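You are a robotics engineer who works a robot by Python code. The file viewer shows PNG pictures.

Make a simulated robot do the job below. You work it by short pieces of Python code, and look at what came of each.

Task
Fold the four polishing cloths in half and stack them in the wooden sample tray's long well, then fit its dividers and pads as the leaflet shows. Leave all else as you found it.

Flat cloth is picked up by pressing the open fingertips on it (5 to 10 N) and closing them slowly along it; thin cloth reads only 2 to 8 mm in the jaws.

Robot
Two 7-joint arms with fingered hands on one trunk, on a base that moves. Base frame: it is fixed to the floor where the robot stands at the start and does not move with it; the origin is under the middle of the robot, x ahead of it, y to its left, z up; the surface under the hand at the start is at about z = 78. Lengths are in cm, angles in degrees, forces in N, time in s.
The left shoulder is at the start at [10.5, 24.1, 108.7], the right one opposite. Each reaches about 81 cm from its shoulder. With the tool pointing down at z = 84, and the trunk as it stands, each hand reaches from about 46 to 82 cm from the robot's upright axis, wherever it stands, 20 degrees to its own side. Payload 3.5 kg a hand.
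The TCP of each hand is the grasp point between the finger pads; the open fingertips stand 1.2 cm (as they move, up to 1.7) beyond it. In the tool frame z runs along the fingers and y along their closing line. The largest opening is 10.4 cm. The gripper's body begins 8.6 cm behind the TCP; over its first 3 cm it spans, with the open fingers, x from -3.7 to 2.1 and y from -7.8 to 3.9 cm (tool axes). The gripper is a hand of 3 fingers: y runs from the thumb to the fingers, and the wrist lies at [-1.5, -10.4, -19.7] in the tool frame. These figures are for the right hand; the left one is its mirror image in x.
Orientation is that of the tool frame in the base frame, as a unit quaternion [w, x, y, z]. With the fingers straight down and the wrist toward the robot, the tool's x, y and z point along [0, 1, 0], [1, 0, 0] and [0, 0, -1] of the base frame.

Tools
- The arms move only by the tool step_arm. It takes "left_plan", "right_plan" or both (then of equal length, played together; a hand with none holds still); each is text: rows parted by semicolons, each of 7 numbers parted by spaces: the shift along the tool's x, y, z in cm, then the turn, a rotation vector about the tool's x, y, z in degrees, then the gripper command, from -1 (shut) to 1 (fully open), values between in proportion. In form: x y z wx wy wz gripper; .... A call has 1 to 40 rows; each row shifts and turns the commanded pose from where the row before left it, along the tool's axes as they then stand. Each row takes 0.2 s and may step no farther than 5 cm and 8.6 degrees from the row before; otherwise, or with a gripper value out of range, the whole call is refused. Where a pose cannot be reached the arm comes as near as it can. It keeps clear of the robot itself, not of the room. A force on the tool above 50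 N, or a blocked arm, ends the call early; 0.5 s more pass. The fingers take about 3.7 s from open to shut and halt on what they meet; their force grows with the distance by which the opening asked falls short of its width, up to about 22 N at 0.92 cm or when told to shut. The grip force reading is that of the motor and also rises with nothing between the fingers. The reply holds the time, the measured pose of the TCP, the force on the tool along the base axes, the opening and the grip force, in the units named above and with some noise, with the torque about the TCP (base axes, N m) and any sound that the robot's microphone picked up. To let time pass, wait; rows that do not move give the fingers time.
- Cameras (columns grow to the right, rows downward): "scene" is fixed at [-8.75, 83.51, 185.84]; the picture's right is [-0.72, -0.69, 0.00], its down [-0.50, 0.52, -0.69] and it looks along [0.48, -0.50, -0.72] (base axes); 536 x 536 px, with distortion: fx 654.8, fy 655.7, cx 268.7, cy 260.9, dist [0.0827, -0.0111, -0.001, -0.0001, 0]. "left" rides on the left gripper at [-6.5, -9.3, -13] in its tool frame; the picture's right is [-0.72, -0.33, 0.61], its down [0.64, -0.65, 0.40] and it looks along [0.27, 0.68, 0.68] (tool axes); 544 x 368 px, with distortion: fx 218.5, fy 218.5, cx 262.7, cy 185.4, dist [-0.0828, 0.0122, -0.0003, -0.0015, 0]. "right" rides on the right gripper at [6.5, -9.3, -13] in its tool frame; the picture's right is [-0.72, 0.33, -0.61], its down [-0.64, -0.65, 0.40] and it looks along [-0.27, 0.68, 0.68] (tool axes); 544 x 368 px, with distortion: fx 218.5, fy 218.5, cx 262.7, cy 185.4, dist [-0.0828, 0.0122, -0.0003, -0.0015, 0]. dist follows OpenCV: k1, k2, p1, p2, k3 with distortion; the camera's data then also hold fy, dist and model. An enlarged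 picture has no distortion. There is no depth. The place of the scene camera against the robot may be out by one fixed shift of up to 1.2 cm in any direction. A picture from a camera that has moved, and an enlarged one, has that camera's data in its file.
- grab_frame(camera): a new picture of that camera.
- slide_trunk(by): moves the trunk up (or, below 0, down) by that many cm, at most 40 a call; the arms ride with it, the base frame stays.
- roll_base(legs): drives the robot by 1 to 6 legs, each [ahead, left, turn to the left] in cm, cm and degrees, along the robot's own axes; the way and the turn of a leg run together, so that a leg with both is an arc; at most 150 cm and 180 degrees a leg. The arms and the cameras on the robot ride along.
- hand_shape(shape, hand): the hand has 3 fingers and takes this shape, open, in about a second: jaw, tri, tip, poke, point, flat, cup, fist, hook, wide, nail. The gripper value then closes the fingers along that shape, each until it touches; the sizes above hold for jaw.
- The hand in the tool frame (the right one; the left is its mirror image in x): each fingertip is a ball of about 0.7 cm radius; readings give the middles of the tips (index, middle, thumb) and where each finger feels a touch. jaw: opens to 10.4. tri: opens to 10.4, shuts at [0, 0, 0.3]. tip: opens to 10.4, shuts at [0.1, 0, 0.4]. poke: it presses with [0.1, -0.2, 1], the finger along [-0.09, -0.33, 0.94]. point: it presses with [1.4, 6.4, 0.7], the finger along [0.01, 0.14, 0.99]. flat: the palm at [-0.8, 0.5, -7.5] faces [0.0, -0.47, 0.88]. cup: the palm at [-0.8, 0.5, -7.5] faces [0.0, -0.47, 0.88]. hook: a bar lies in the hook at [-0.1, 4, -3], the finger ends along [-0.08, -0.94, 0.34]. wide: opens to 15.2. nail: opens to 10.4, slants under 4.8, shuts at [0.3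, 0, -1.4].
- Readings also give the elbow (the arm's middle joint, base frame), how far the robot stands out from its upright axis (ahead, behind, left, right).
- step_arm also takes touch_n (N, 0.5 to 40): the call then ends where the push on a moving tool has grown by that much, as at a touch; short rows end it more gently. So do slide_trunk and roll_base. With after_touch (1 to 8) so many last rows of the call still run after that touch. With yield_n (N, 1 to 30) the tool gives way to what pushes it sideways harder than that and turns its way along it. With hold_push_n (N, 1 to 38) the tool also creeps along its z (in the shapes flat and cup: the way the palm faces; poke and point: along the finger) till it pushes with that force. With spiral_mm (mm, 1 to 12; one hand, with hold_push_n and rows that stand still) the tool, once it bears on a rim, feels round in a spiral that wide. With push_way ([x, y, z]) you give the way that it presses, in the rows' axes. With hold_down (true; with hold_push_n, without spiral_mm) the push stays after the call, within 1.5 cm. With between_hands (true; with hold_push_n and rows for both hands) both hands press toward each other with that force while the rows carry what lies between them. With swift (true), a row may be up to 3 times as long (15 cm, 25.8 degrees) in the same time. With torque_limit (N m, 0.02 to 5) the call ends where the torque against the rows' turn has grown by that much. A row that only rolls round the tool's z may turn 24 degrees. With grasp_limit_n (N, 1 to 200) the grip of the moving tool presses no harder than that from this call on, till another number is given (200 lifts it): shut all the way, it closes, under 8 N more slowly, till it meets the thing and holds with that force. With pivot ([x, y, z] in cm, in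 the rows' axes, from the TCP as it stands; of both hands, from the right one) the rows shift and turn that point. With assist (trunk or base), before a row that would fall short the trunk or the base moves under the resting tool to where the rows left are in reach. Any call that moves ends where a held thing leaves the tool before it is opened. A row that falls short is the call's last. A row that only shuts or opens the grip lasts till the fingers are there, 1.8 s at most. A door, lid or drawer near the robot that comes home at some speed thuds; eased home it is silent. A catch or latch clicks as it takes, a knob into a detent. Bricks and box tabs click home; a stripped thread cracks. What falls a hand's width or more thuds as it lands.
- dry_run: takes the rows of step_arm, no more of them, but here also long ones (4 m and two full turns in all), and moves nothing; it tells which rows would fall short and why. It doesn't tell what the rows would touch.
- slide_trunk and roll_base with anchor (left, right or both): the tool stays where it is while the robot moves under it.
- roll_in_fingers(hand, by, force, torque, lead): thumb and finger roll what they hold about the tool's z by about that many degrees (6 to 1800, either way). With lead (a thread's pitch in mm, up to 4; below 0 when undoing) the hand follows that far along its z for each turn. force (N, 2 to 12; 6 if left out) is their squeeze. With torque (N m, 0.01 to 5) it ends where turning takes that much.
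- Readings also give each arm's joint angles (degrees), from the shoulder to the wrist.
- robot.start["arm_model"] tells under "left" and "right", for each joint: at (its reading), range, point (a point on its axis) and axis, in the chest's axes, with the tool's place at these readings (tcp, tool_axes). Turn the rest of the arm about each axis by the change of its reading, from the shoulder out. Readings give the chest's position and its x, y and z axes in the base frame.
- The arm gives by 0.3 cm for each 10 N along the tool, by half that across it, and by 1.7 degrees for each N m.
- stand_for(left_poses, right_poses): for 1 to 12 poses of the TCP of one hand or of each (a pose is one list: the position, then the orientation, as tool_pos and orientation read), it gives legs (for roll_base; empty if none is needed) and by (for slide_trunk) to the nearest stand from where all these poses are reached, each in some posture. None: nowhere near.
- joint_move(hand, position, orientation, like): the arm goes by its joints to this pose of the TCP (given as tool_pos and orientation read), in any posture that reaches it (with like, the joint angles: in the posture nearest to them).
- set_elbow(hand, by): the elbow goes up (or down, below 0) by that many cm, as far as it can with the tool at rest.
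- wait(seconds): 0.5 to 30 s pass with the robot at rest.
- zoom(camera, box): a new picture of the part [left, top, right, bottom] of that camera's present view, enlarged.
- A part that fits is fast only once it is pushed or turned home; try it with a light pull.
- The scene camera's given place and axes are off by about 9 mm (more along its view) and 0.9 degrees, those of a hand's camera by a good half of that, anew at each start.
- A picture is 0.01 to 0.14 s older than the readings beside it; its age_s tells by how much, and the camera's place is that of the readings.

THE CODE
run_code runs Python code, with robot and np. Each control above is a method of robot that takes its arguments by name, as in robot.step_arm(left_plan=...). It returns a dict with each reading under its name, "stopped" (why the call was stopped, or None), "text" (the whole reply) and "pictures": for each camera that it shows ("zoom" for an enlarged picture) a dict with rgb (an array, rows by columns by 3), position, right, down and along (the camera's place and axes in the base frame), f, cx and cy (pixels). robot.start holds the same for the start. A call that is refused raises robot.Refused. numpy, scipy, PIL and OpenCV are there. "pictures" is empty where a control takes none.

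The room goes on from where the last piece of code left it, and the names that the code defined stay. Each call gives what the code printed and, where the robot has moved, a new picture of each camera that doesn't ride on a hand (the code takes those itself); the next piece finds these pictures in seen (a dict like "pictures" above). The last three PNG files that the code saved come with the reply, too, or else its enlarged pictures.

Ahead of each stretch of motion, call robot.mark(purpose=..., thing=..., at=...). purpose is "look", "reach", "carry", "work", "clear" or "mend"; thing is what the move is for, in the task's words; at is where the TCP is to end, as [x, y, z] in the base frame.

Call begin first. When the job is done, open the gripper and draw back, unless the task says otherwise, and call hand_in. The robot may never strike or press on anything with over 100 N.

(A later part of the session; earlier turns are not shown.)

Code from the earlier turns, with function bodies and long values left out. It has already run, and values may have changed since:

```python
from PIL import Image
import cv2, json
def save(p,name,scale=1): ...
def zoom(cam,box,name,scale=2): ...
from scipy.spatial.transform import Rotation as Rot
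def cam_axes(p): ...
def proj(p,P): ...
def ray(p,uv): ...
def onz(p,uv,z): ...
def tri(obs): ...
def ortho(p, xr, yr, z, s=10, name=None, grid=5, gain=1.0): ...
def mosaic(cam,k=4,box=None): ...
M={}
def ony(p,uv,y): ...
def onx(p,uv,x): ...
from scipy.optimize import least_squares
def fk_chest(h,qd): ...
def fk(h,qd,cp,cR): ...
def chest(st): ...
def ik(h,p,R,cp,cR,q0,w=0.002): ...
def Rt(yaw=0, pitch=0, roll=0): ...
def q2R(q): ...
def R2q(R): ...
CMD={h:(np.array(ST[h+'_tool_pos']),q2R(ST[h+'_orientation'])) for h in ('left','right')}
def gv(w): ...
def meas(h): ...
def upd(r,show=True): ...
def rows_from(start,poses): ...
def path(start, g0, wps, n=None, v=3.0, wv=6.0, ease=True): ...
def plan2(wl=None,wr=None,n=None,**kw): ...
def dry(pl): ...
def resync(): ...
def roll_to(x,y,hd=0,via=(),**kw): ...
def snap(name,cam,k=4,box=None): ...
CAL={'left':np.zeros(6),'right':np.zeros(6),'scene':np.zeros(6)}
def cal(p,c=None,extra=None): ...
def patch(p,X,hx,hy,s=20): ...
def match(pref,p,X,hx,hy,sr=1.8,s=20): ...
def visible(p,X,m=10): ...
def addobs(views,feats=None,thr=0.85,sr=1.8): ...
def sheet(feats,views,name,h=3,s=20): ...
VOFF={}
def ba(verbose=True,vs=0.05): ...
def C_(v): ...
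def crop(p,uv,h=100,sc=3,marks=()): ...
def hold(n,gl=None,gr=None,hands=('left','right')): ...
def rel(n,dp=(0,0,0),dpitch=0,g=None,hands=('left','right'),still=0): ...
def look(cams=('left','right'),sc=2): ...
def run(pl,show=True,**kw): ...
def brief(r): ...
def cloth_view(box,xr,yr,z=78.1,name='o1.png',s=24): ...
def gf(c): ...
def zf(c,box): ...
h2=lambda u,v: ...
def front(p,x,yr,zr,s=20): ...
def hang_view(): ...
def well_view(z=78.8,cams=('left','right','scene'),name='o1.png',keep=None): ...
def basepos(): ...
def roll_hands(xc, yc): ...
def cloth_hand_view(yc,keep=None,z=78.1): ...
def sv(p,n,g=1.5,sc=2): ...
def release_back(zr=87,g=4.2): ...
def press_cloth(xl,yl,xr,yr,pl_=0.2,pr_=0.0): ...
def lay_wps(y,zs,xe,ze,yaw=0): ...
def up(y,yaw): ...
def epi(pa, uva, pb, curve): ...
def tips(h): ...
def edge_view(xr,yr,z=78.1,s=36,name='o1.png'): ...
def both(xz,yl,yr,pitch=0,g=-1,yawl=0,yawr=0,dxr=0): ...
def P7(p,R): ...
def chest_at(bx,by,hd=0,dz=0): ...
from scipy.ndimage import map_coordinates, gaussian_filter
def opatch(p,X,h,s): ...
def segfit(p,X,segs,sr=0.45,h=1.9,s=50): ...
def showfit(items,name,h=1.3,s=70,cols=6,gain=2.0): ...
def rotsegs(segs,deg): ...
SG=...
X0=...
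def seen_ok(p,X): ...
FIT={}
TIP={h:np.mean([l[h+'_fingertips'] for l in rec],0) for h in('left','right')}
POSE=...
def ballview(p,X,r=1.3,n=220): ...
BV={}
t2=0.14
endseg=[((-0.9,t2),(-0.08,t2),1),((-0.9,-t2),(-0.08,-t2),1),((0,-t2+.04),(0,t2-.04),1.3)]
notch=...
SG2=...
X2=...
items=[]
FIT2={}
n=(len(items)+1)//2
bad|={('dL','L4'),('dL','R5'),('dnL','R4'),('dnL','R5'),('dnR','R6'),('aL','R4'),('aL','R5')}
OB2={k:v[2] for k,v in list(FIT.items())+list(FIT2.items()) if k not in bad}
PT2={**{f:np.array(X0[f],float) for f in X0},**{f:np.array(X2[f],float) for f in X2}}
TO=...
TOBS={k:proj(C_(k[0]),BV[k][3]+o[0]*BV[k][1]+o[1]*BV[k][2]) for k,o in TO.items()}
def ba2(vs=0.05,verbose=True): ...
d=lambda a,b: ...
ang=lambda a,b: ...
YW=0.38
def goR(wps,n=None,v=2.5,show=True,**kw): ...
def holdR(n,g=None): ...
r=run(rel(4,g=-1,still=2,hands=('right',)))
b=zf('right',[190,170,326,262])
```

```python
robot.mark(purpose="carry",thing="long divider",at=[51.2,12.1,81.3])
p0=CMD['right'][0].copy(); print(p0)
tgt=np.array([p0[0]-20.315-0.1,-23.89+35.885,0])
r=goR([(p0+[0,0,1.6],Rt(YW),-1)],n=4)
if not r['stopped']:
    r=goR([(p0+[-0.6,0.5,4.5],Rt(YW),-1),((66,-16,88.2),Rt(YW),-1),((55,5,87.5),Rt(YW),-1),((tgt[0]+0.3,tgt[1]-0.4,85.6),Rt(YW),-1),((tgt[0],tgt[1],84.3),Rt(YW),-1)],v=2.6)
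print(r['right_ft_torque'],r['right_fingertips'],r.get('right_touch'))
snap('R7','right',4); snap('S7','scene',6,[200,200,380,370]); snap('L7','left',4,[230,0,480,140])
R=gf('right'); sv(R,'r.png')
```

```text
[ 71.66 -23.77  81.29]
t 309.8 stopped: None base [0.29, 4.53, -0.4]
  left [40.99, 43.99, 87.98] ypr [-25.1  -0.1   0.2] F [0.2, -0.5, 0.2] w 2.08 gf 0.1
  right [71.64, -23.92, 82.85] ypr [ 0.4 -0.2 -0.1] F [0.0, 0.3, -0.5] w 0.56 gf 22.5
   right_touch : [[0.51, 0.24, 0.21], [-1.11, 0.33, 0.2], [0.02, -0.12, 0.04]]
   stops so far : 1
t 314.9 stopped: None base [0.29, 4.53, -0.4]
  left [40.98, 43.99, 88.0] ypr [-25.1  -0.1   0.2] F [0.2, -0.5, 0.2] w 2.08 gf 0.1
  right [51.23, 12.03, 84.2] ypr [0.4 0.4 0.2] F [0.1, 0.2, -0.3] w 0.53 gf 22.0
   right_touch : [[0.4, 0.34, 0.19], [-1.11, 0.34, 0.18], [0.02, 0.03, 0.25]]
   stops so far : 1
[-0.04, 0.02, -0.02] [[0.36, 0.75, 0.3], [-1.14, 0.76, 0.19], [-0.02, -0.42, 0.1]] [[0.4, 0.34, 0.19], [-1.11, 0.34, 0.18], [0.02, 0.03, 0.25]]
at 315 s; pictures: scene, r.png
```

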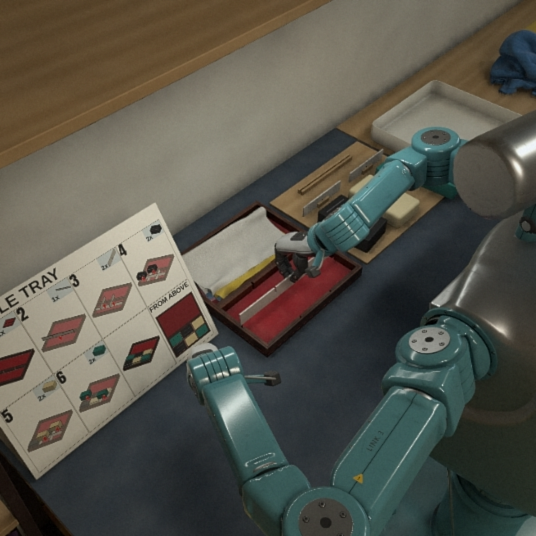

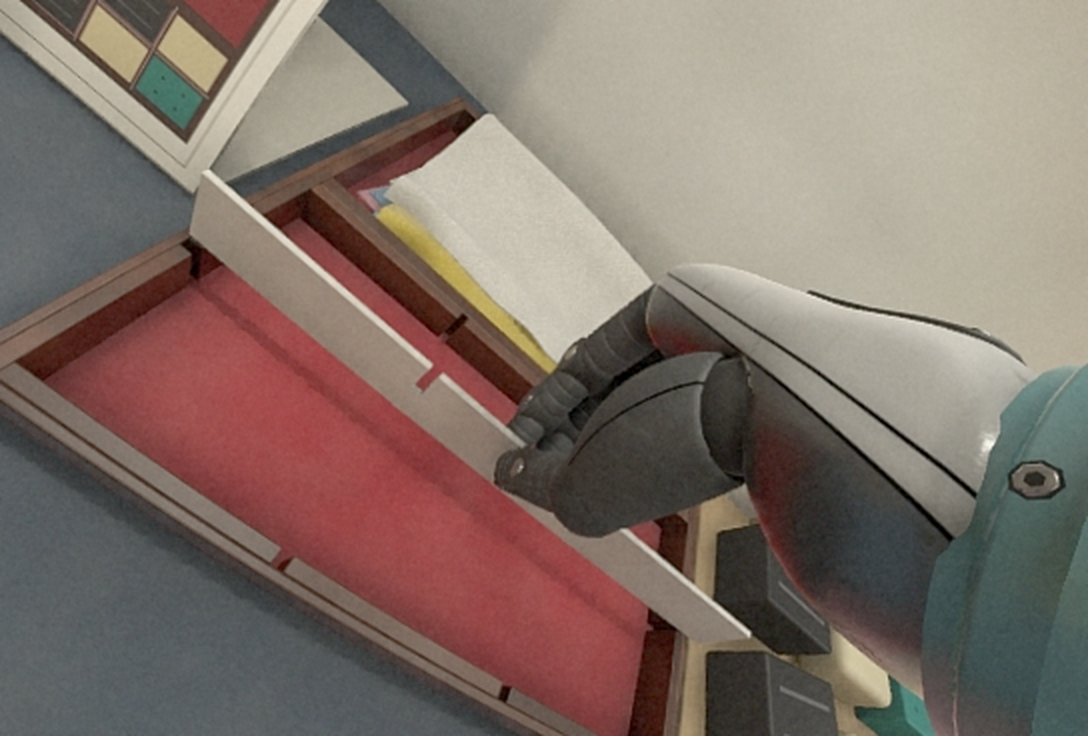

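```python
def refit_view(v,feats,sr=0.3):
    # small pose offset of view v from the slot marks
    VOFF.pop(v,None); p=C_(v); ob={}; items=[]
    for f in feats:
        if not seen_ok(p,PT2[f]): continue
        X,sc=segfit(p,PT2[f],SG[f],sr=sr); ob[f]=proj(p,X); items.append(('%s %s %.2f %.2f'%(f,v,*(X-PT2[f])[:2]),p,X,SG[f]))
    def res(x):
        q=cal(M[v],CAL[M[v]['cam']]+np.r_[0,0,0,x[3:]],x[:3])
        return np.r_[np.concatenate([(proj(q,PT2[f])-ob[f])/0.6 for f in ob]),x/np.array([.06,.06,.06,.12,.12,.12])]
    s=least_squares(res,np.zeros(6),loss='soft_l1'); VOFF[v]=s.x
    print(v,'off',s.x.round(2),'res px',dict(zip(ob,(s.fun[:-6].reshape(-1,2)*.6).round(1).tolist())))
    return items
def gray_of(v):
    if 'gl' not in M[v]: M[v]['gl']=gaussian_filter(np.log(M[v]['rgb'].astype(float)+12),(1.2,1.2,0))
    return M[v]['gl']
def boxfit(x0,edges,rng=(10,6,4,3),prior=(1,1,1,5,5,5),name=None,dims=None):
    # edges: (view,a,b) in the box frame; x = centre, rotation vector (deg) on R0
    c0,R0=x0; x=np.zeros(6)
    def W(x,P): return c0+x[:3]+np.asarray(P)@(Rot.from_rotvec(x[3:],degrees=True).as_matrix()@R0).T
    cs={v:C_(v) for v in {e[0] for e in edges}}
    for rg in rng:
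        obs=[]
        for v,a,b in edges:
            a=np.array(a,float);b=np.array(b,float); n=int(np.clip(np.linalg.norm(b-a)*3,5,14)); P=np.linspace(a,b,n)
            uv=proj(cs[v],W(x,P)); t=uv[-1]-uv[0]; t/=np.linalg.norm(t); nr=np.array([-t[1],t[0]])
            ds=np.arange(-rg,rg+.01,0.25); G=gray_of(v); prof=[]
            for q in uv:
                pts=q+np.arange(-rg-1,rg+1.01,0.25)[:,None]*nr; val=0
                for k in(-2,0,2): val=val+np.stack([map_coordinates(G[...,c],[pts[:,1]+k*t[1],pts[:,0]+k*t[0]],order=1) for c in range(3)],-1)
                g=np.linalg.norm(val[8:]-val[:-8],axis=1); prof.append(g)
            for Pk,q,g in zip(P,uv,prof):
                gw=g*np.exp(-(ds/(1.2*rg))**2); i=gw.argmax()
                if 0<i<len(ds)-1 and g[i]>0.12: obs.append((v,Pk,q+ds[i]*nr,nr))
        def res(x): return np.r_[[np.dot(proj(cs[v],W(x,Pk))-q,nr)/0.6 for v,Pk,q,nr in obs],x/np.array(prior)]
        s=least_squares(res,x,loss='soft_l1'); x=s.x
    e=s.fun[:-6]*0.6; sd=np.sqrt(np.diag(np.linalg.inv(s.jac.T@s.jac)))
    print('n',len(e),'median px',np.median(np.abs(e)).round(2),'sd',sd.round(2))
    if name:
        ims=[]
        for v in cs:
            im=np.clip(255*(M[v]['rgb']/255.)**(1/1.6),0,255).astype(np.uint8).copy(); U=[]
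            for vv,a,b in edges:
                if vv!=v: continue
                uv=proj(cs[v],W(x,np.array([a,b],float))); U.append(uv); cv2.line(im,tuple((uv[0]*16).astype(int).tolist()),tuple((uv[1]*16).astype(int).tolist()),(0,255,0),1,cv2.LINE_AA,4)
            U=np.vstack(U); lo=np.maximum(U.min(0)-60,0).astype(int); hi=(U.max(0)+60).astype(int); im=im[lo[1]:hi[1],lo[0]:hi[0]]
            Image.fromarray(im).save(name+v+'.png')
    return c0+x[:3],Rot.from_rotvec(x[3:],degrees=True).as_matrix()@R0
it=refit_view('R7',['nL','nR','fL'])+refit_view('S7',['nL','nR','sR','sL'])
Lh,th,Hh=14.76,0.145,1.6
ED=[]
for v,spans in(('R7',[(5.3,14.5),(1.8,4.3),(-14.5,-7.5)]),('S7',[(5.3,14.5)])):
    for s0,s1 in spans: ED+=[(v,(th,s0,Hh),(th,s1,Hh)),(v,(-th,s0,Hh),(-th,s1,Hh)),(v,(-th,s0,-Hh),(-th,s1,-Hh))]
ED+=[('R7',(-th,Lh,-1.4),(-th,Lh,1.4)),('R7',(-th,-Lh,-1.4),(-th,-Lh,1.4)),('S7',(th,Lh,-1.4),(th,Lh,1.4))]
cD,RD_=boxfit((np.array([51.4,12.0,83.0]),Rot.from_euler('z',YW,degrees=True).as_matrix()),ED,rng=(14,8,5,3),name='f')
print(cD,Rot.from_matrix(RD_).as_euler('zyx',degrees=True))
for sg,f in((1,'sL'),(-1,'sR')): print(f,cD+RD_@[0,sg*Lh,-Hh],cD+RD_@[0,sg*Lh,Hh],PT2[f])
```

```text
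R7 off [ 0.09  0.06  0.03 -0.19  0.01 -0.01] res px {'nL': [0.0, -2.6], 'nR': [0.3, 0.6], 'fL': [-0.7, 0.3]}
S7 off [-0.01 -0.   -0.01  0.01 -0.02 -0.15] res px {'nL': [-0.4, 0.4], 'nR': [0.8, 0.8], 'sR': [-3.7, -2.1], 'sL': [0.7, -0.2]}
n 164 median px 0.2 sd [0.01 0.01 0.01 0.04 0.07 0.03]
[51.27 11.99 83.12] [-1.15  1.58 -0.86]
sL [51.52 26.72 81.29] [51.61 26.77 84.49] [51.19 26.88 80.91]
sR [50.93 -2.79 81.75] [51.02 -2.74 84.95] [51.39 -2.89 80.92]
at 315 s; pictures: fR7.png, fS7.png
```

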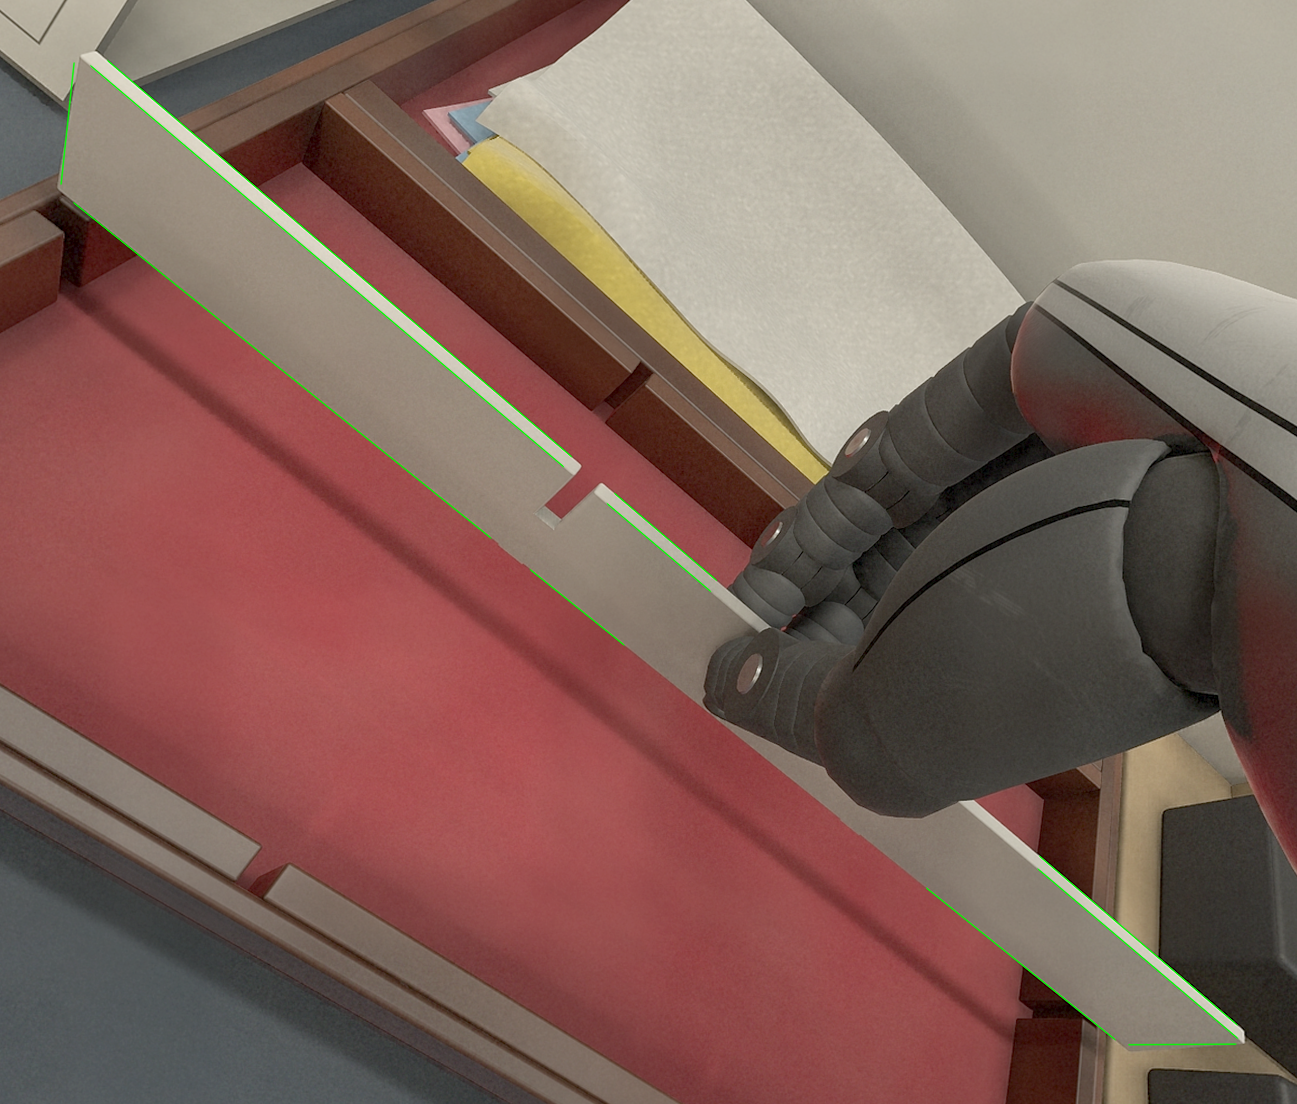

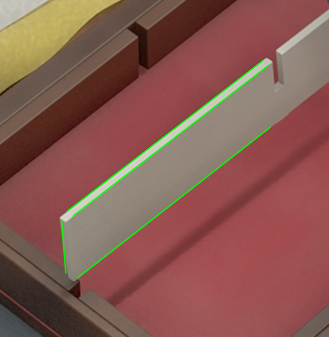

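```python
it=refit_view('L7',['nL','sL','fL'])
def crop3(v,X,h=170,sc=2,g=1.7):
    p=C_(v); u,w=proj(p,X); u=int(u);w=int(w); im=np.zeros((2*h,2*h,3),np.uint8); src=p['rgb']
    x0,y0=max(u-h,0),max(w-h,0); c=src[y0:w+h,x0:u+h]; im[y0-(w-h):y0-(w-h)+c.shape[0],x0-(u-h):x0-(u-h)+c.shape[1]]=c
    im=np.clip(255*(im/255.)**(1/g),0,255).astype(np.uint8); return cv2.resize(im,None,fx=sc,fy=sc,interpolation=cv2.INTER_CUBIC)
Image.fromarray(np.vstack([np.hstack([crop3('R7',(51.4,26.5,82.5),130),crop3('R7',(51.2,-2.7,82.3),130)]),np.hstack([crop3('L7',(51.4,26.5,82.5),130),crop3('S7',(51.4,26.5,82.5),65,4)])])).save('a.png')
showfit(it,'b.png')
```

```text
L7 off [ 0.02 -0.01  0.01  0.   -0.03 -0.1 ] res px {'nL': [-0.1, -0.1], 'sL': [0.2, -0.1], 'fL': [-0.1, 0.1]}
at 315 s; pictures: a.png, b.png
```

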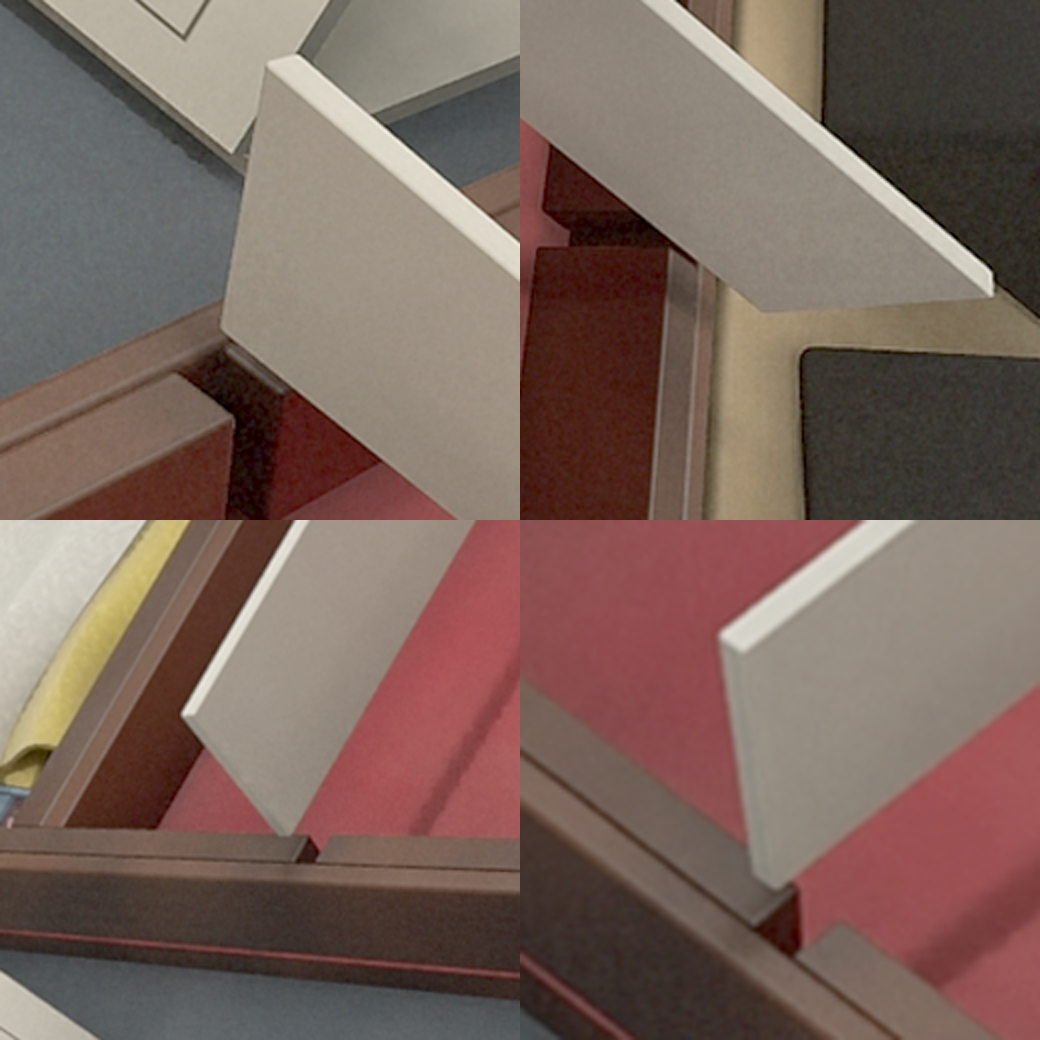

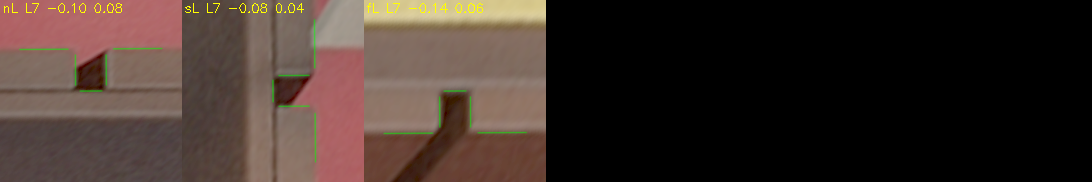

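```python
def uncrop(v,X,xy,h=130,sc=2):
    u,w=proj(C_(v),X); return np.array([int(u)-h+(xy[0]+.5)/sc-.5,int(w)-h+(xy[1]+.5)/sc-.5])
A=(51.4,26.5,82.5);B=(51.2,-2.7,82.3)
o={'TL':[('R7',uncrop('R7',A,(267,62))),('L7',uncrop('L7',A,(193,197))),('S7',uncrop('S7',A,(220,130),65,4))],
   'BL':[('R7',uncrop('R7',A,(222,329))),('L7',uncrop('L7',A,(290,316))),('S7',uncrop('S7',A,(255,369),65,4))],
   'TR':[('R7',uncrop('R7',B,(472,294)))],'BR':[('R7',uncrop('R7',B,(242,311)))]}
for k in('TL','BL'): print(k,tri([(C_(v),uv) for v,uv in o[k]]))
loc={'TL':(1,1),'BL':(1,-1),'TR':(-1,1),'BR':(-1,-1)}
def res(x):
    Rm=Rot.from_euler('zyx',x[3:6],degrees=True).as_matrix(); r=[]
    for k in o:
        P=x[:3]+Rm@[-th,loc[k][0]*Lh,loc[k][1]*x[6]]
        for v,uv in o[k]: r+=list(proj(C_(v),P)-uv)
    return r
s=least_squares(res,[51.3,12,83,0,0,0,1.6]); print(s.x,np.round(s.fun,1))
cD=s.x[:3];RD_=Rot.from_euler('zyx',s.x[3:6],degrees=True).as_matrix();Hh=s.x[6]
for sg,f in((1,'sL'),(-1,'sR')): print(f,cD+RD_@[0,sg*Lh,-Hh],cD+RD_@[0,sg*Lh,Hh],PT2[f])
print(meas('right')[0],CMD['right'][0])
```

```text
TL (array([51.57, 26.78, 84.35]), [0.03, 0.03, 0.01])
BL (array([51.31, 26.72, 81.41]), [0.02, 0.01, 0.02])
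[51.26 12.   83.17 -1.3   4.84 -1.03  1.49] [-0.3  0.8 -1.  -1.  -0.5 -0.3 -0.5  0.4 -0.6  0.2 -0.7 -0.4 -0.   0.1  0.1 -0.1]
sL [51.47 26.72 81.39] [51.72 26.78 84.36] [51.19 26.88 80.91]
sR [50.8  -2.78 81.98] [51.05 -2.73 84.95] [51.39 -2.89 80.92]
[51.23 12.03 84.2 ] [51.25 11.99 84.3 ]
at 315 s; pictures: none, as the robot has not moved
```

```python
def delta_to(c,Rm,ct,Rtg):
    # new TCP command that brings the held thing from (c,Rm) to (ct,Rtg)
    p,Rh=meas('right'); dR=Rtg@Rm.T
    return ct+dR@(p-c),dR@Rh
Rz=lambda a:Rot.from_euler('z',a,degrees=True).as_matrix()
cS=(PT2['sL']+PT2['sR'])/2
pn,Rn=delta_to(cD,RD_,np.array([cS[0],cS[1],cS[2]+0.3+Hh]),Rz(0.385))
relD=(meas('right')[1].T@(cD-meas('right')[0]),meas('right')[1].T@RD_)
print(pn)
r=goR([(pn,Rn,-1)],n=4)
def LDmeasure(tag):
    snap('R'+tag,'right',4,[0,60,400,368]); snap('S'+tag,'scene',6,[220,250,330,360]); snap('L'+tag,'left',4,[230,0,480,140])
    refit_view('R'+tag,['nL','nR','fL'],0.25); refit_view('S'+tag,['nL','nR'],0.12); refit_view('L'+tag,['nL','fL'],0.25)
    p,Rh=meas('right'); E=[]
    for v,spans in(('R',[(5.3,13.5),(1.8,4.3),(-13.5,-7.5)]),('S',[(5.3,13.5)]),('L',[(7,13.5)])):
        for s0,s1 in spans: E+=[(v+tag,(th,s0,Hh),(th,s1,Hh)),(v+tag,(-th,s0,Hh),(-th,s1,Hh)),(v+tag,(-th,s0,-Hh),(-th,s1,-Hh))]
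    E+=[('R'+tag,(-th,Lh,-1.2),(-th,Lh,1.3)),('R'+tag,(-th,-Lh,-1.2),(-th,-Lh,1.3)),('S'+tag,(th,Lh,-1.2),(th,Lh,1.3)),('L'+tag,(th,Lh,-1.0),(th,Lh,1.3))]
    c,Rm=boxfit((p+Rh@relD[0]+VOFF['R'+tag][:3]-VOFF['R7'][:3],Rh@relD[1]),E,rng=(6,4,3),name='f')
    print(c,Rot.from_matrix(Rm).as_euler('zyx',degrees=True))
    for sg,f in((1,'sL'),(-1,'sR')): print(f,'bottom-slot',c+Rm@[0,sg*Lh,-Hh]-PT2[f])
    Image.fromarray(np.vstack([np.hstack([crop3('R'+tag,(51.2,26.5,81.2),65,4),crop3('R'+tag,(51.4,-2.7,81.2),65,4)]),np.hstack([crop3('L'+tag,(51.2,26.5,81.2),65,4),crop3('S'+tag,(51.2,26.5,81.2),43,6)[:520,:520].repeat(1,0) if False else cv2.resize(crop3('S'+tag,(51.2,26.5,81.2),43,6),(520,520))])])).save('a.png')
    return c,Rm
cD,RD_=LDmeasure('8')
```

```text
[51.18 12.01 83.73]
t 316.0 stopped: None base [0.29, 4.53, -0.4]
  left [40.99, 43.99, 87.98] ypr [-25.1  -0.1   0.2] F [0.1, -0.4, 0.2] w 2.08 gf 0.1
  right [51.14, 12.05, 83.57] ypr [2.1 5.3 1.3] F [0.1, 0.1, 0.1] w 0.53 gf 22.6
   right_touch : [[0.42, 0.22, 0.23], [-1.0, 0.35, 0.2], [-0.12, 0.03, 0.16]]
   stops so far : 1
R8 off [ 0.12  0.06 -0.05 -0.07  0.02  0.21] res px {'nL': [-0.1, -0.3], 'fL': [0.1, 0.5]}
S8 off [ 0.    0.    0.    0.   -0.01  0.  ] res px {'nL': [-0.0, -0.0]}
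L8 off [ 0.02  0.    0.02 -0.01 -0.05 -0.08] res px {'nL': [-0.0, -0.1], 'fL': [-0.1, 0.1]}
n 216 median px 0.24 sd [0.   0.   0.   0.02 0.06 0.02]
[51.28 12.06 82.48] [ 0.48 -0.4   0.43]
sL bottom-slot [-0.02 -0.05  0.19]
sR bottom-slot [ 0.02  0.2  -0.04]
at 316 s; pictures: scene, fS8.png, fR8.png, a.png
```

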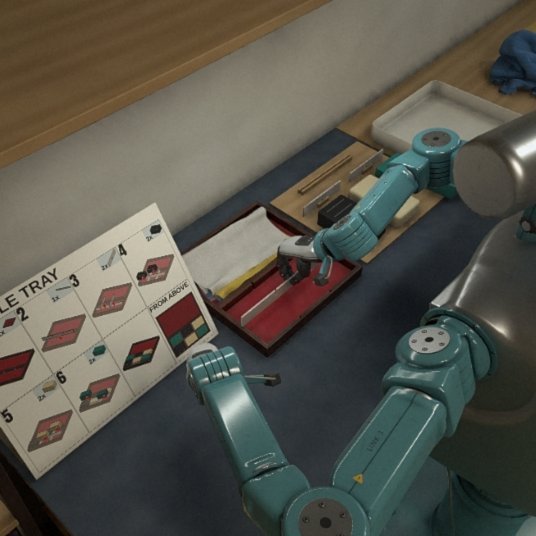

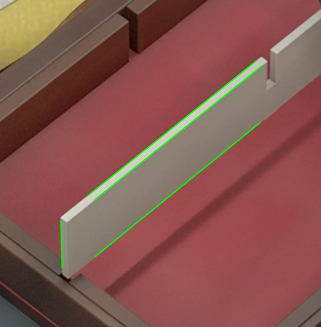

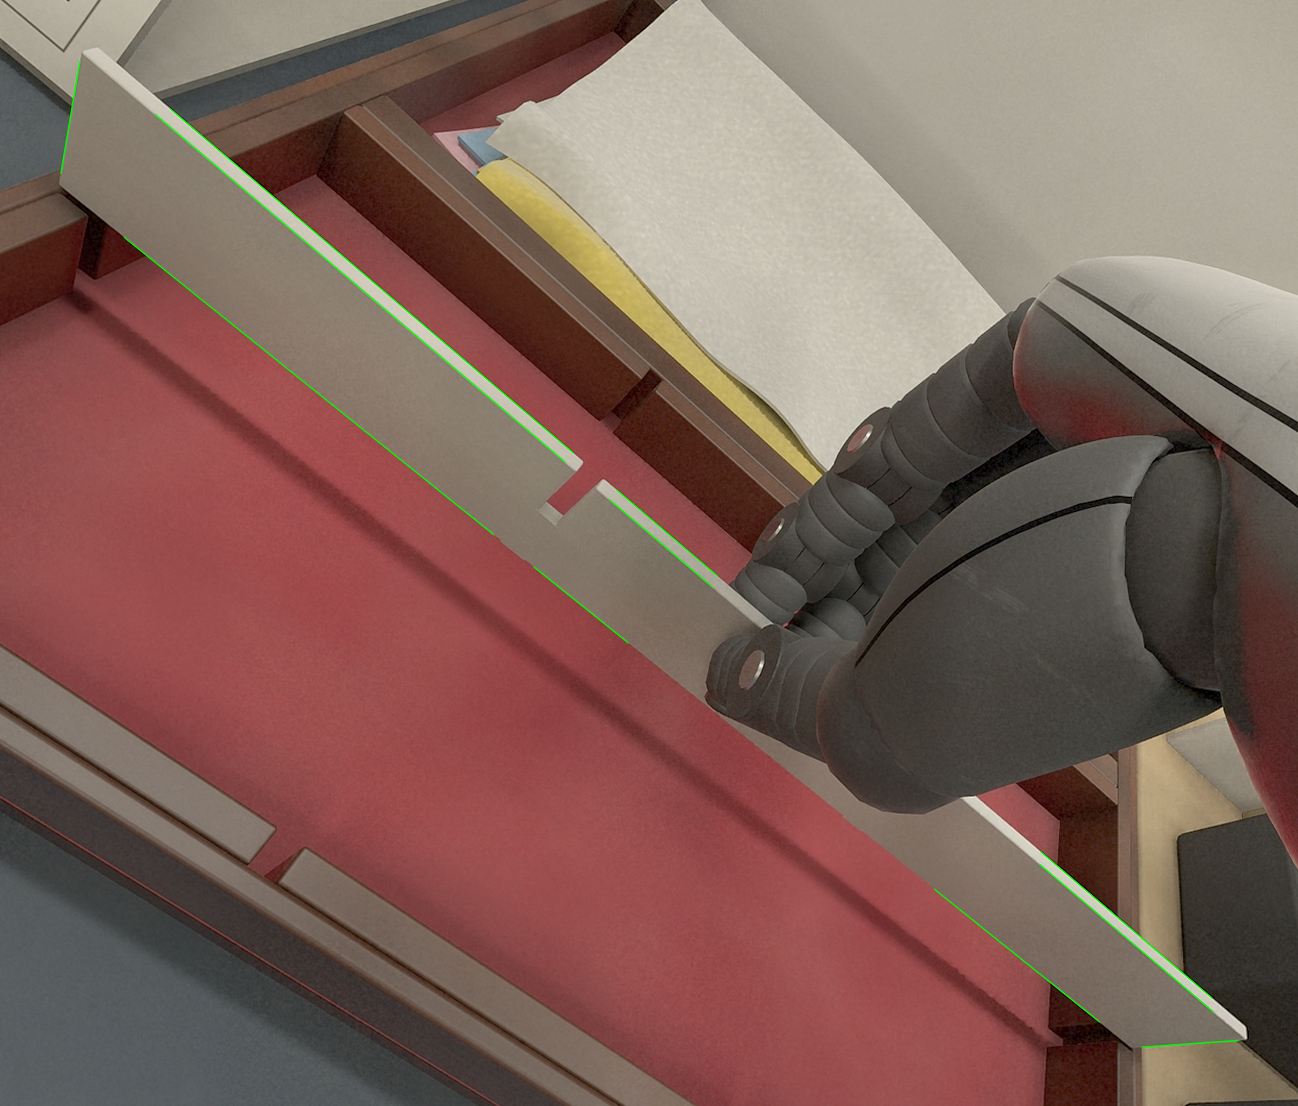

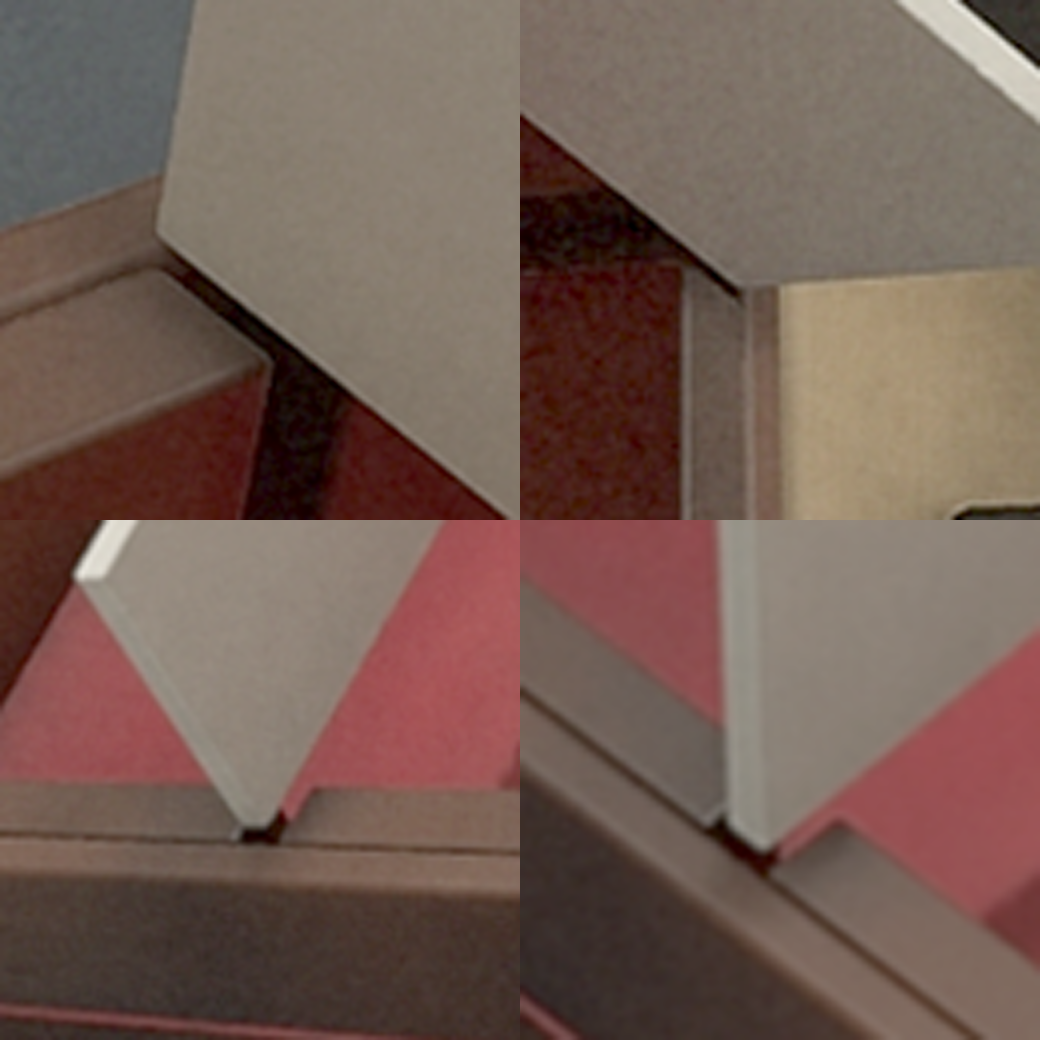

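```python
robot.mark(purpose="work",thing="push the long divider into its slots",at=[51.15,12.0,81.1])
p,Rm=CMD['right']
pl={'right':[(p+[0,-0.03,-d],Rm,-1) for d in (0.25,0.5,0.9,1.3,1.7,2.05,2.3,2.5,2.7,2.9)]}
r=run(pl,touch_n=6)
print(r['right_ft_torque'],r.get('right_touch'))
R=gf('right'); sv(R,'r.png')
```

```text
t 318.7 stopped: stopped in row 10 (right hand): the force on the tool changed by as much as was asked; the commanded pose now lies on the row's line, as far along as the tool got base [0.29, 4.53, -0.4]
  left [40.98, 43.98, 87.99] ypr [-25.1  -0.1   0.2] F [0.2, -0.2, 0.4] w 2.08 gf 0.1
  right [51.2, 12.11, 81.23] ypr [2.  5.5 1.5] F [-0.3, 0.4, 2.0] w 0.53 gf 21.8
   right_touch : [[0.3, 0.31, 0.19], [-1.08, 0.27, 0.18], [-0.14, 0.01, 0.2]]
   stops so far : 1
   stopped in row 10 (right hand) : the force on the tool changed by as much as was asked; the commanded pose now lies on the row's line, as far along as the tool got
[-0.11, 0.02, -0.05] [[0.3, 0.31, 0.19], [-1.08, 0.27, 0.18], [-0.14, 0.01, 0.2]]
at 319 s; pictures: scene, r.png
```

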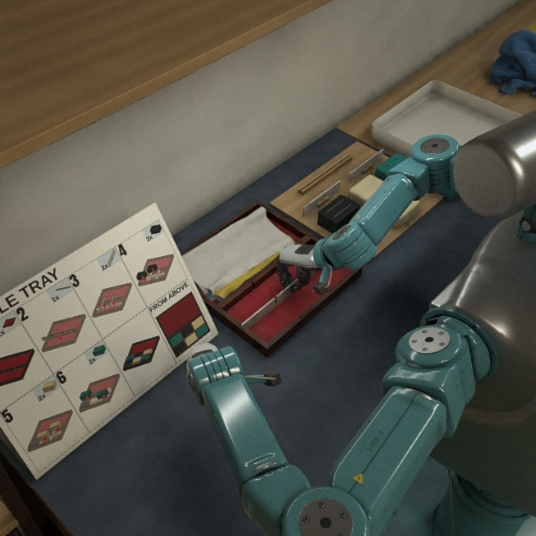

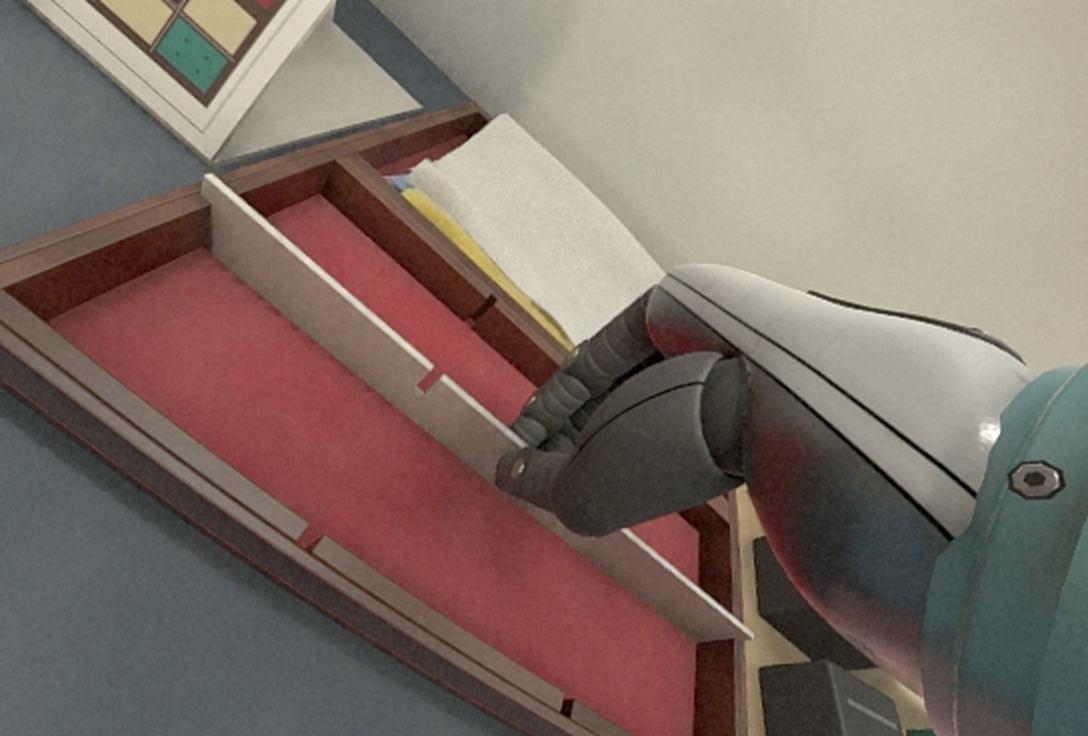

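```python
snap('R9','right',4,[0,60,400,368]); snap('S9','scene',6,[200,230,370,370]); snap('L9','left',4,[230,0,480,140])
refit_view('R9',['nL','fL'],0.25); refit_view('S9',['nL','nR','fL'],0.12); refit_view('L9',['nL','fL'],0.25)
items=[];ob={}
for f,X,sg in(('dL',(51.19,26.8,81.68),SG2['dL']),('dnL',(51.26,16.85,81.68),SG2['dnL']),('dR',(51.39,-2.7,81.68),SG2['dR'])):
    ob[f]=[]
    for v in('R9','S9','L9'):
        p=C_(v)
        if not seen_ok(p,X): continue
        Y,sc=segfit(p,X,sg,sr=0.3); items.append(('%s %s %.2f %.2f'%(f,v,Y[0],Y[1]),p,Y,sg)); ob[f].append((p,proj(p,Y)))
    if len(ob[f])>1: print(f,tri(ob[f]))
showfit(items,'a.png',gain=1.5)
```

```text
R9 off [ 0.1   0.02 -0.04 -0.04  0.    0.05] res px {'nL': [-0.0, -0.2], 'fL': [0.0, 0.2]}
S9 off [0.   0.   0.   0.   0.   0.03] res px {'nL': [-0.6, -0.1], 'nR': [0.4, -0.0], 'fL': [0.1, 0.1]}
L9 off [ 0.02 -0.    0.02 -0.01 -0.02 -0.09] res px {'nL': [-0.0, -0.2], 'fL': [-0.0, 0.2]}
dL (array([51.18, 26.79, 81.68]), [0.02, 0.02, 0.0])
dnL (array([51.2 , 16.86, 81.74]), [0.0, 0.01, 0.01])
dR (array([51.4 , -2.52, 81.78]), [0.11, 0.11])
at 319 s; pictures: a.png
```

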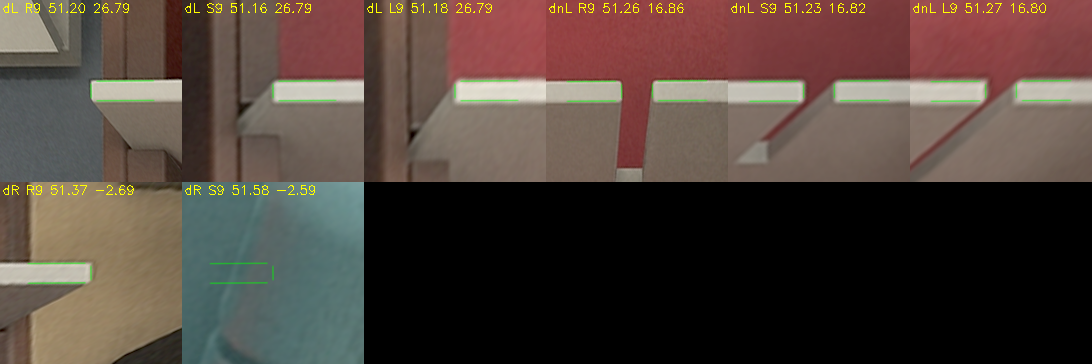

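```python
def side(p,P,Rm,tx,yr=(-8,6),zr=(-9,2),s=45):
    H=int((zr[1]-zr[0])*s);W=int((yr[1]-yr[0])*s)
    Z,Y=np.meshgrid(zr[0]+(np.arange(H)+.5)/s,yr[0]+(np.arange(W)+.5)/s,indexing='ij')
    uv=proj(p,P+np.stack([np.full_like(Z,tx),Y,Z],-1)@Rm.T).astype(np.float32)
    im=cv2.remap(p['rgb'].astype(np.uint8),uv[...,0],uv[...,1],cv2.INTER_CUBIC); im=np.clip(255*(im/255.)**(1/1.9),0,255).astype(np.uint8)
    for z in range(zr[0],zr[1]):
        r=int((z-zr[0])*s); cv2.line(im,(0,r),(W,r),(200,200,200),1); cv2.putText(im,'%g'%z,(2,r-2),0,0.45,(255,255,0),1)
    for y in range(yr[0],yr[1]):
        c=int((y-yr[0])*s); cv2.line(im,(c,0),(c,H),(200,200,200),1); cv2.putText(im,'%g'%y,(c+2,12),0,0.45,(255,255,0),1)
    return im
P,Rm=POSE['4']['right']; a=side(C_('L4'),P,Rm,0)
P,Rm=POSE['6']['right']; b=side(C_('S6'),P,Rm,0)
Image.fromarray(np.vstack([a,b])).save('a.png')
```

```text
at 319 s; pictures: a.png
```

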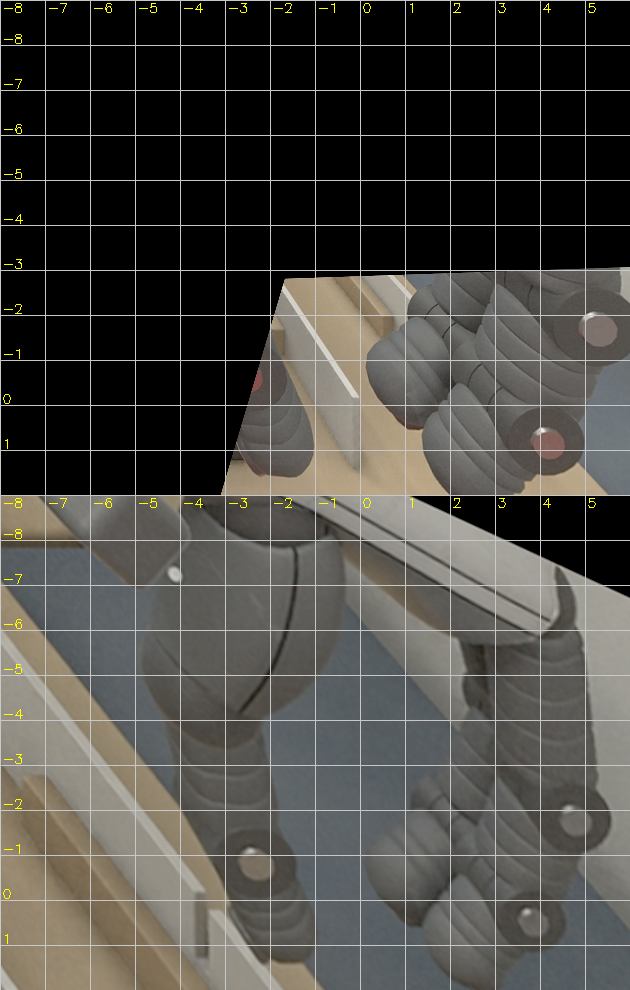

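```python
robot.mark(purpose="clear",thing="long divider",at=[51.2,12.0,85])
p,Rm=CMD['right']; g=gv(1.6)
first=[(p+[0,-0.05,0.03],Rm,-1),(p+[0,-0.05,0.03],Rm,gv(1.0)),(p+[0,-0.05,0.03],Rm,g),(p+[0,-0.05,0.1],Rm,g),(p+[0,-0.05,0.8],Rm,g),(p+[0,-0.05,2.2],Rm,g)]
run({'right':first},False)
robot.mark(purpose="reach",thing="short divider",at=[65.4,-11.8,81.2])
r=goR([((52,10,86),Rt(1,3),g),((59,-3,87.2),Rt(YW,1),g),((64.8,-11,85.8),Rt(YW),g),((65.38,-11.8,83.6),Rt(YW),g)],v=2.6)
snap('R10','right',4); snap('S10','scene',6,[200,200,380,370])
R=gf('right'); sv(R,'r.png')
items=[]
for f,v,X,sg in [('aL','R10',PT2['aL'],SG2['aL']),('aR','R10',PT2['aR'],SG2['aR']),('aL','S10',PT2['aL'],SG2['aL']),('bR','S10',PT2['bR'],SG2['bR']),('dL','S10',(51.19,26.8,81.7),SG2['dL']),('dnL','S10',(51.26,16.8,81.7),SG2['dnL']),('dnR','S10',(51.33,7.2,81.7),SG2['dnL']),('dR','S10',(51.39,-2.7,81.7),SG2['dR'])]:
    p=C_(v)
    if not seen_ok(p,X): continue
    Y,sc=segfit(p,X,sg,sr=0.3); items.append(('%s %s %.2f %.2f'%(f,v,Y[0],Y[1]),p,Y,sg))
showfit(items,'a.png',gain=1.5)
```

```text
t 324.4 stopped: None base [0.29, 4.53, -0.4]
  left [40.99, 43.99, 87.99] ypr [-25.1  -0.1   0.2] F [0.5, -0.3, 0.0] w 2.08 gf 0.0
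  right [65.4, -11.87, 83.6] ypr [ 0.5  0.2 -0.2] F [0.1, 0.6, 0.1] w 1.72 gf 0.1
   stops so far : 1
at 324 s; pictures: scene, r.png, a.png
```

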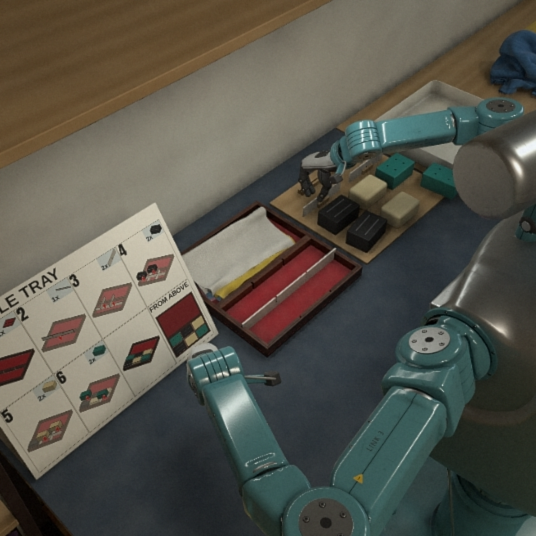

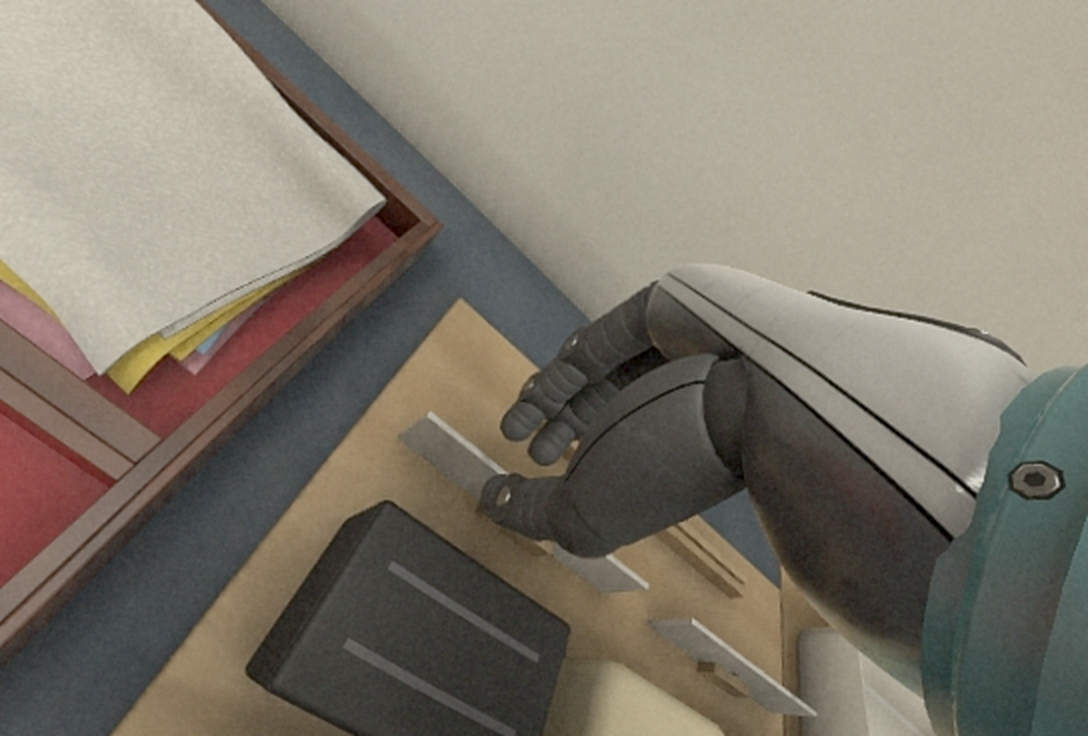

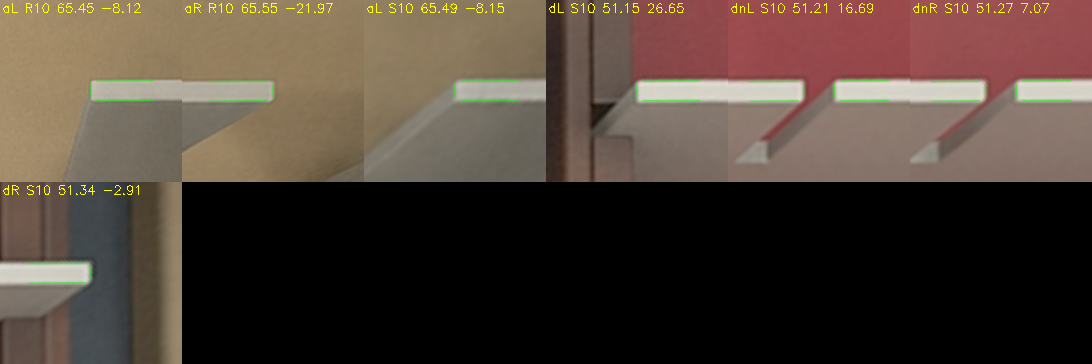

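```python
goR([((65.4,-11.8,81.2),Rt(YW),gv(1.4))],n=4,show=False)
r=run(rel(4,g=-1,still=1,hands=('right',)))
robot.mark(purpose="carry",thing="short divider",at=[47.9,16.6,81.3])
p0=CMD['right'][0].copy()
r=goR([(p0+[0,0,1.6],Rt(YW),-1)],n=4)
Rpl=Rt(90.4+0.8,2.5)
pl=plan2(None,[(p0+[-0.6,0.3,4.5],Rt(3),-1),((59,-5,88.0),Rt(28,1),-1),((50,10,87.5),Rt(78,2),-1),((48.1,16.2,86),Rt(90,2.5),-1),((47.95,16.55,84.9),Rpl,-1)],v=2.6,wv=6.5)
dry(pl)
if not r['stopped']: r=run(pl)
snap('R11','right',4); snap('S11','scene',6,[200,200,380,370]); snap('L11','left',4,[230,0,480,140])
R=gf('right'); sv(R,'r.png')
```

```text
t 328.2 stopped: None base [0.29, 4.53, -0.4]
  left [41.0, 43.96, 87.99] ypr [-25.1  -0.1   0.2] F [0.3, -0.2, 0.1] w 2.08 gf 0.0
  right [65.46, -12.01, 81.23] ypr [ 0.3  0.3 -0.2] F [1.1, -2.0, 0.6] w 0.53 gf 22.1
   left_mean force : [0.35, -0.29, 0.06]
   right_mean force : [0.51, -0.01, 0.2]
   right_touch : [[0.97, 0.38, 0.36], [-1.1, 0.29, 0.23], [0.14, 0.02, 0.07]]
   stops so far : 1
t 329.3 stopped: None base [0.29, 4.53, -0.4]
  left [41.0, 43.98, 87.99] ypr [-25.1  -0.1   0.2] F [0.3, -0.3, 0.2] w 2.08 gf 0.0
  right [65.42, -11.91, 82.81] ypr [ 0.3 -0.5  0. ] F [-0.3, 0.1, -1.9] w 0.46 gf 22.0
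   right_touch : [[1.03, 0.21, 0.35], [-1.12, 0.31, 0.18], [0.28, -0.1, 0.15]]
   stops so far : 1
every row is in reach
right fingertips at the last pose, as now bent (base frame): [[46.8, 17.2, 84.7], [49.0, 17.5, 84.7], [47.6, 16.2, 84.9]]
t 333.9 stopped: None base [0.29, 4.53, -0.4]
  left [40.99, 43.98, 87.98] ypr [-25.1  -0.1   0.2] F [0.3, -0.4, 0.1] w 2.08 gf 0.1
  right [47.9, 16.63, 84.95] ypr [91.3  2.4  0.1] F [-0.1, 0.0, 0.2] w 0.49 gf 21.8
   right_touch : [[0.38, 0.45, 0.37], [-1.02, 0.24, 0.08], [-0.02, -0.06, 0.19]]
   stops so far : 1
at 334 s; pictures: scene, r.png
```

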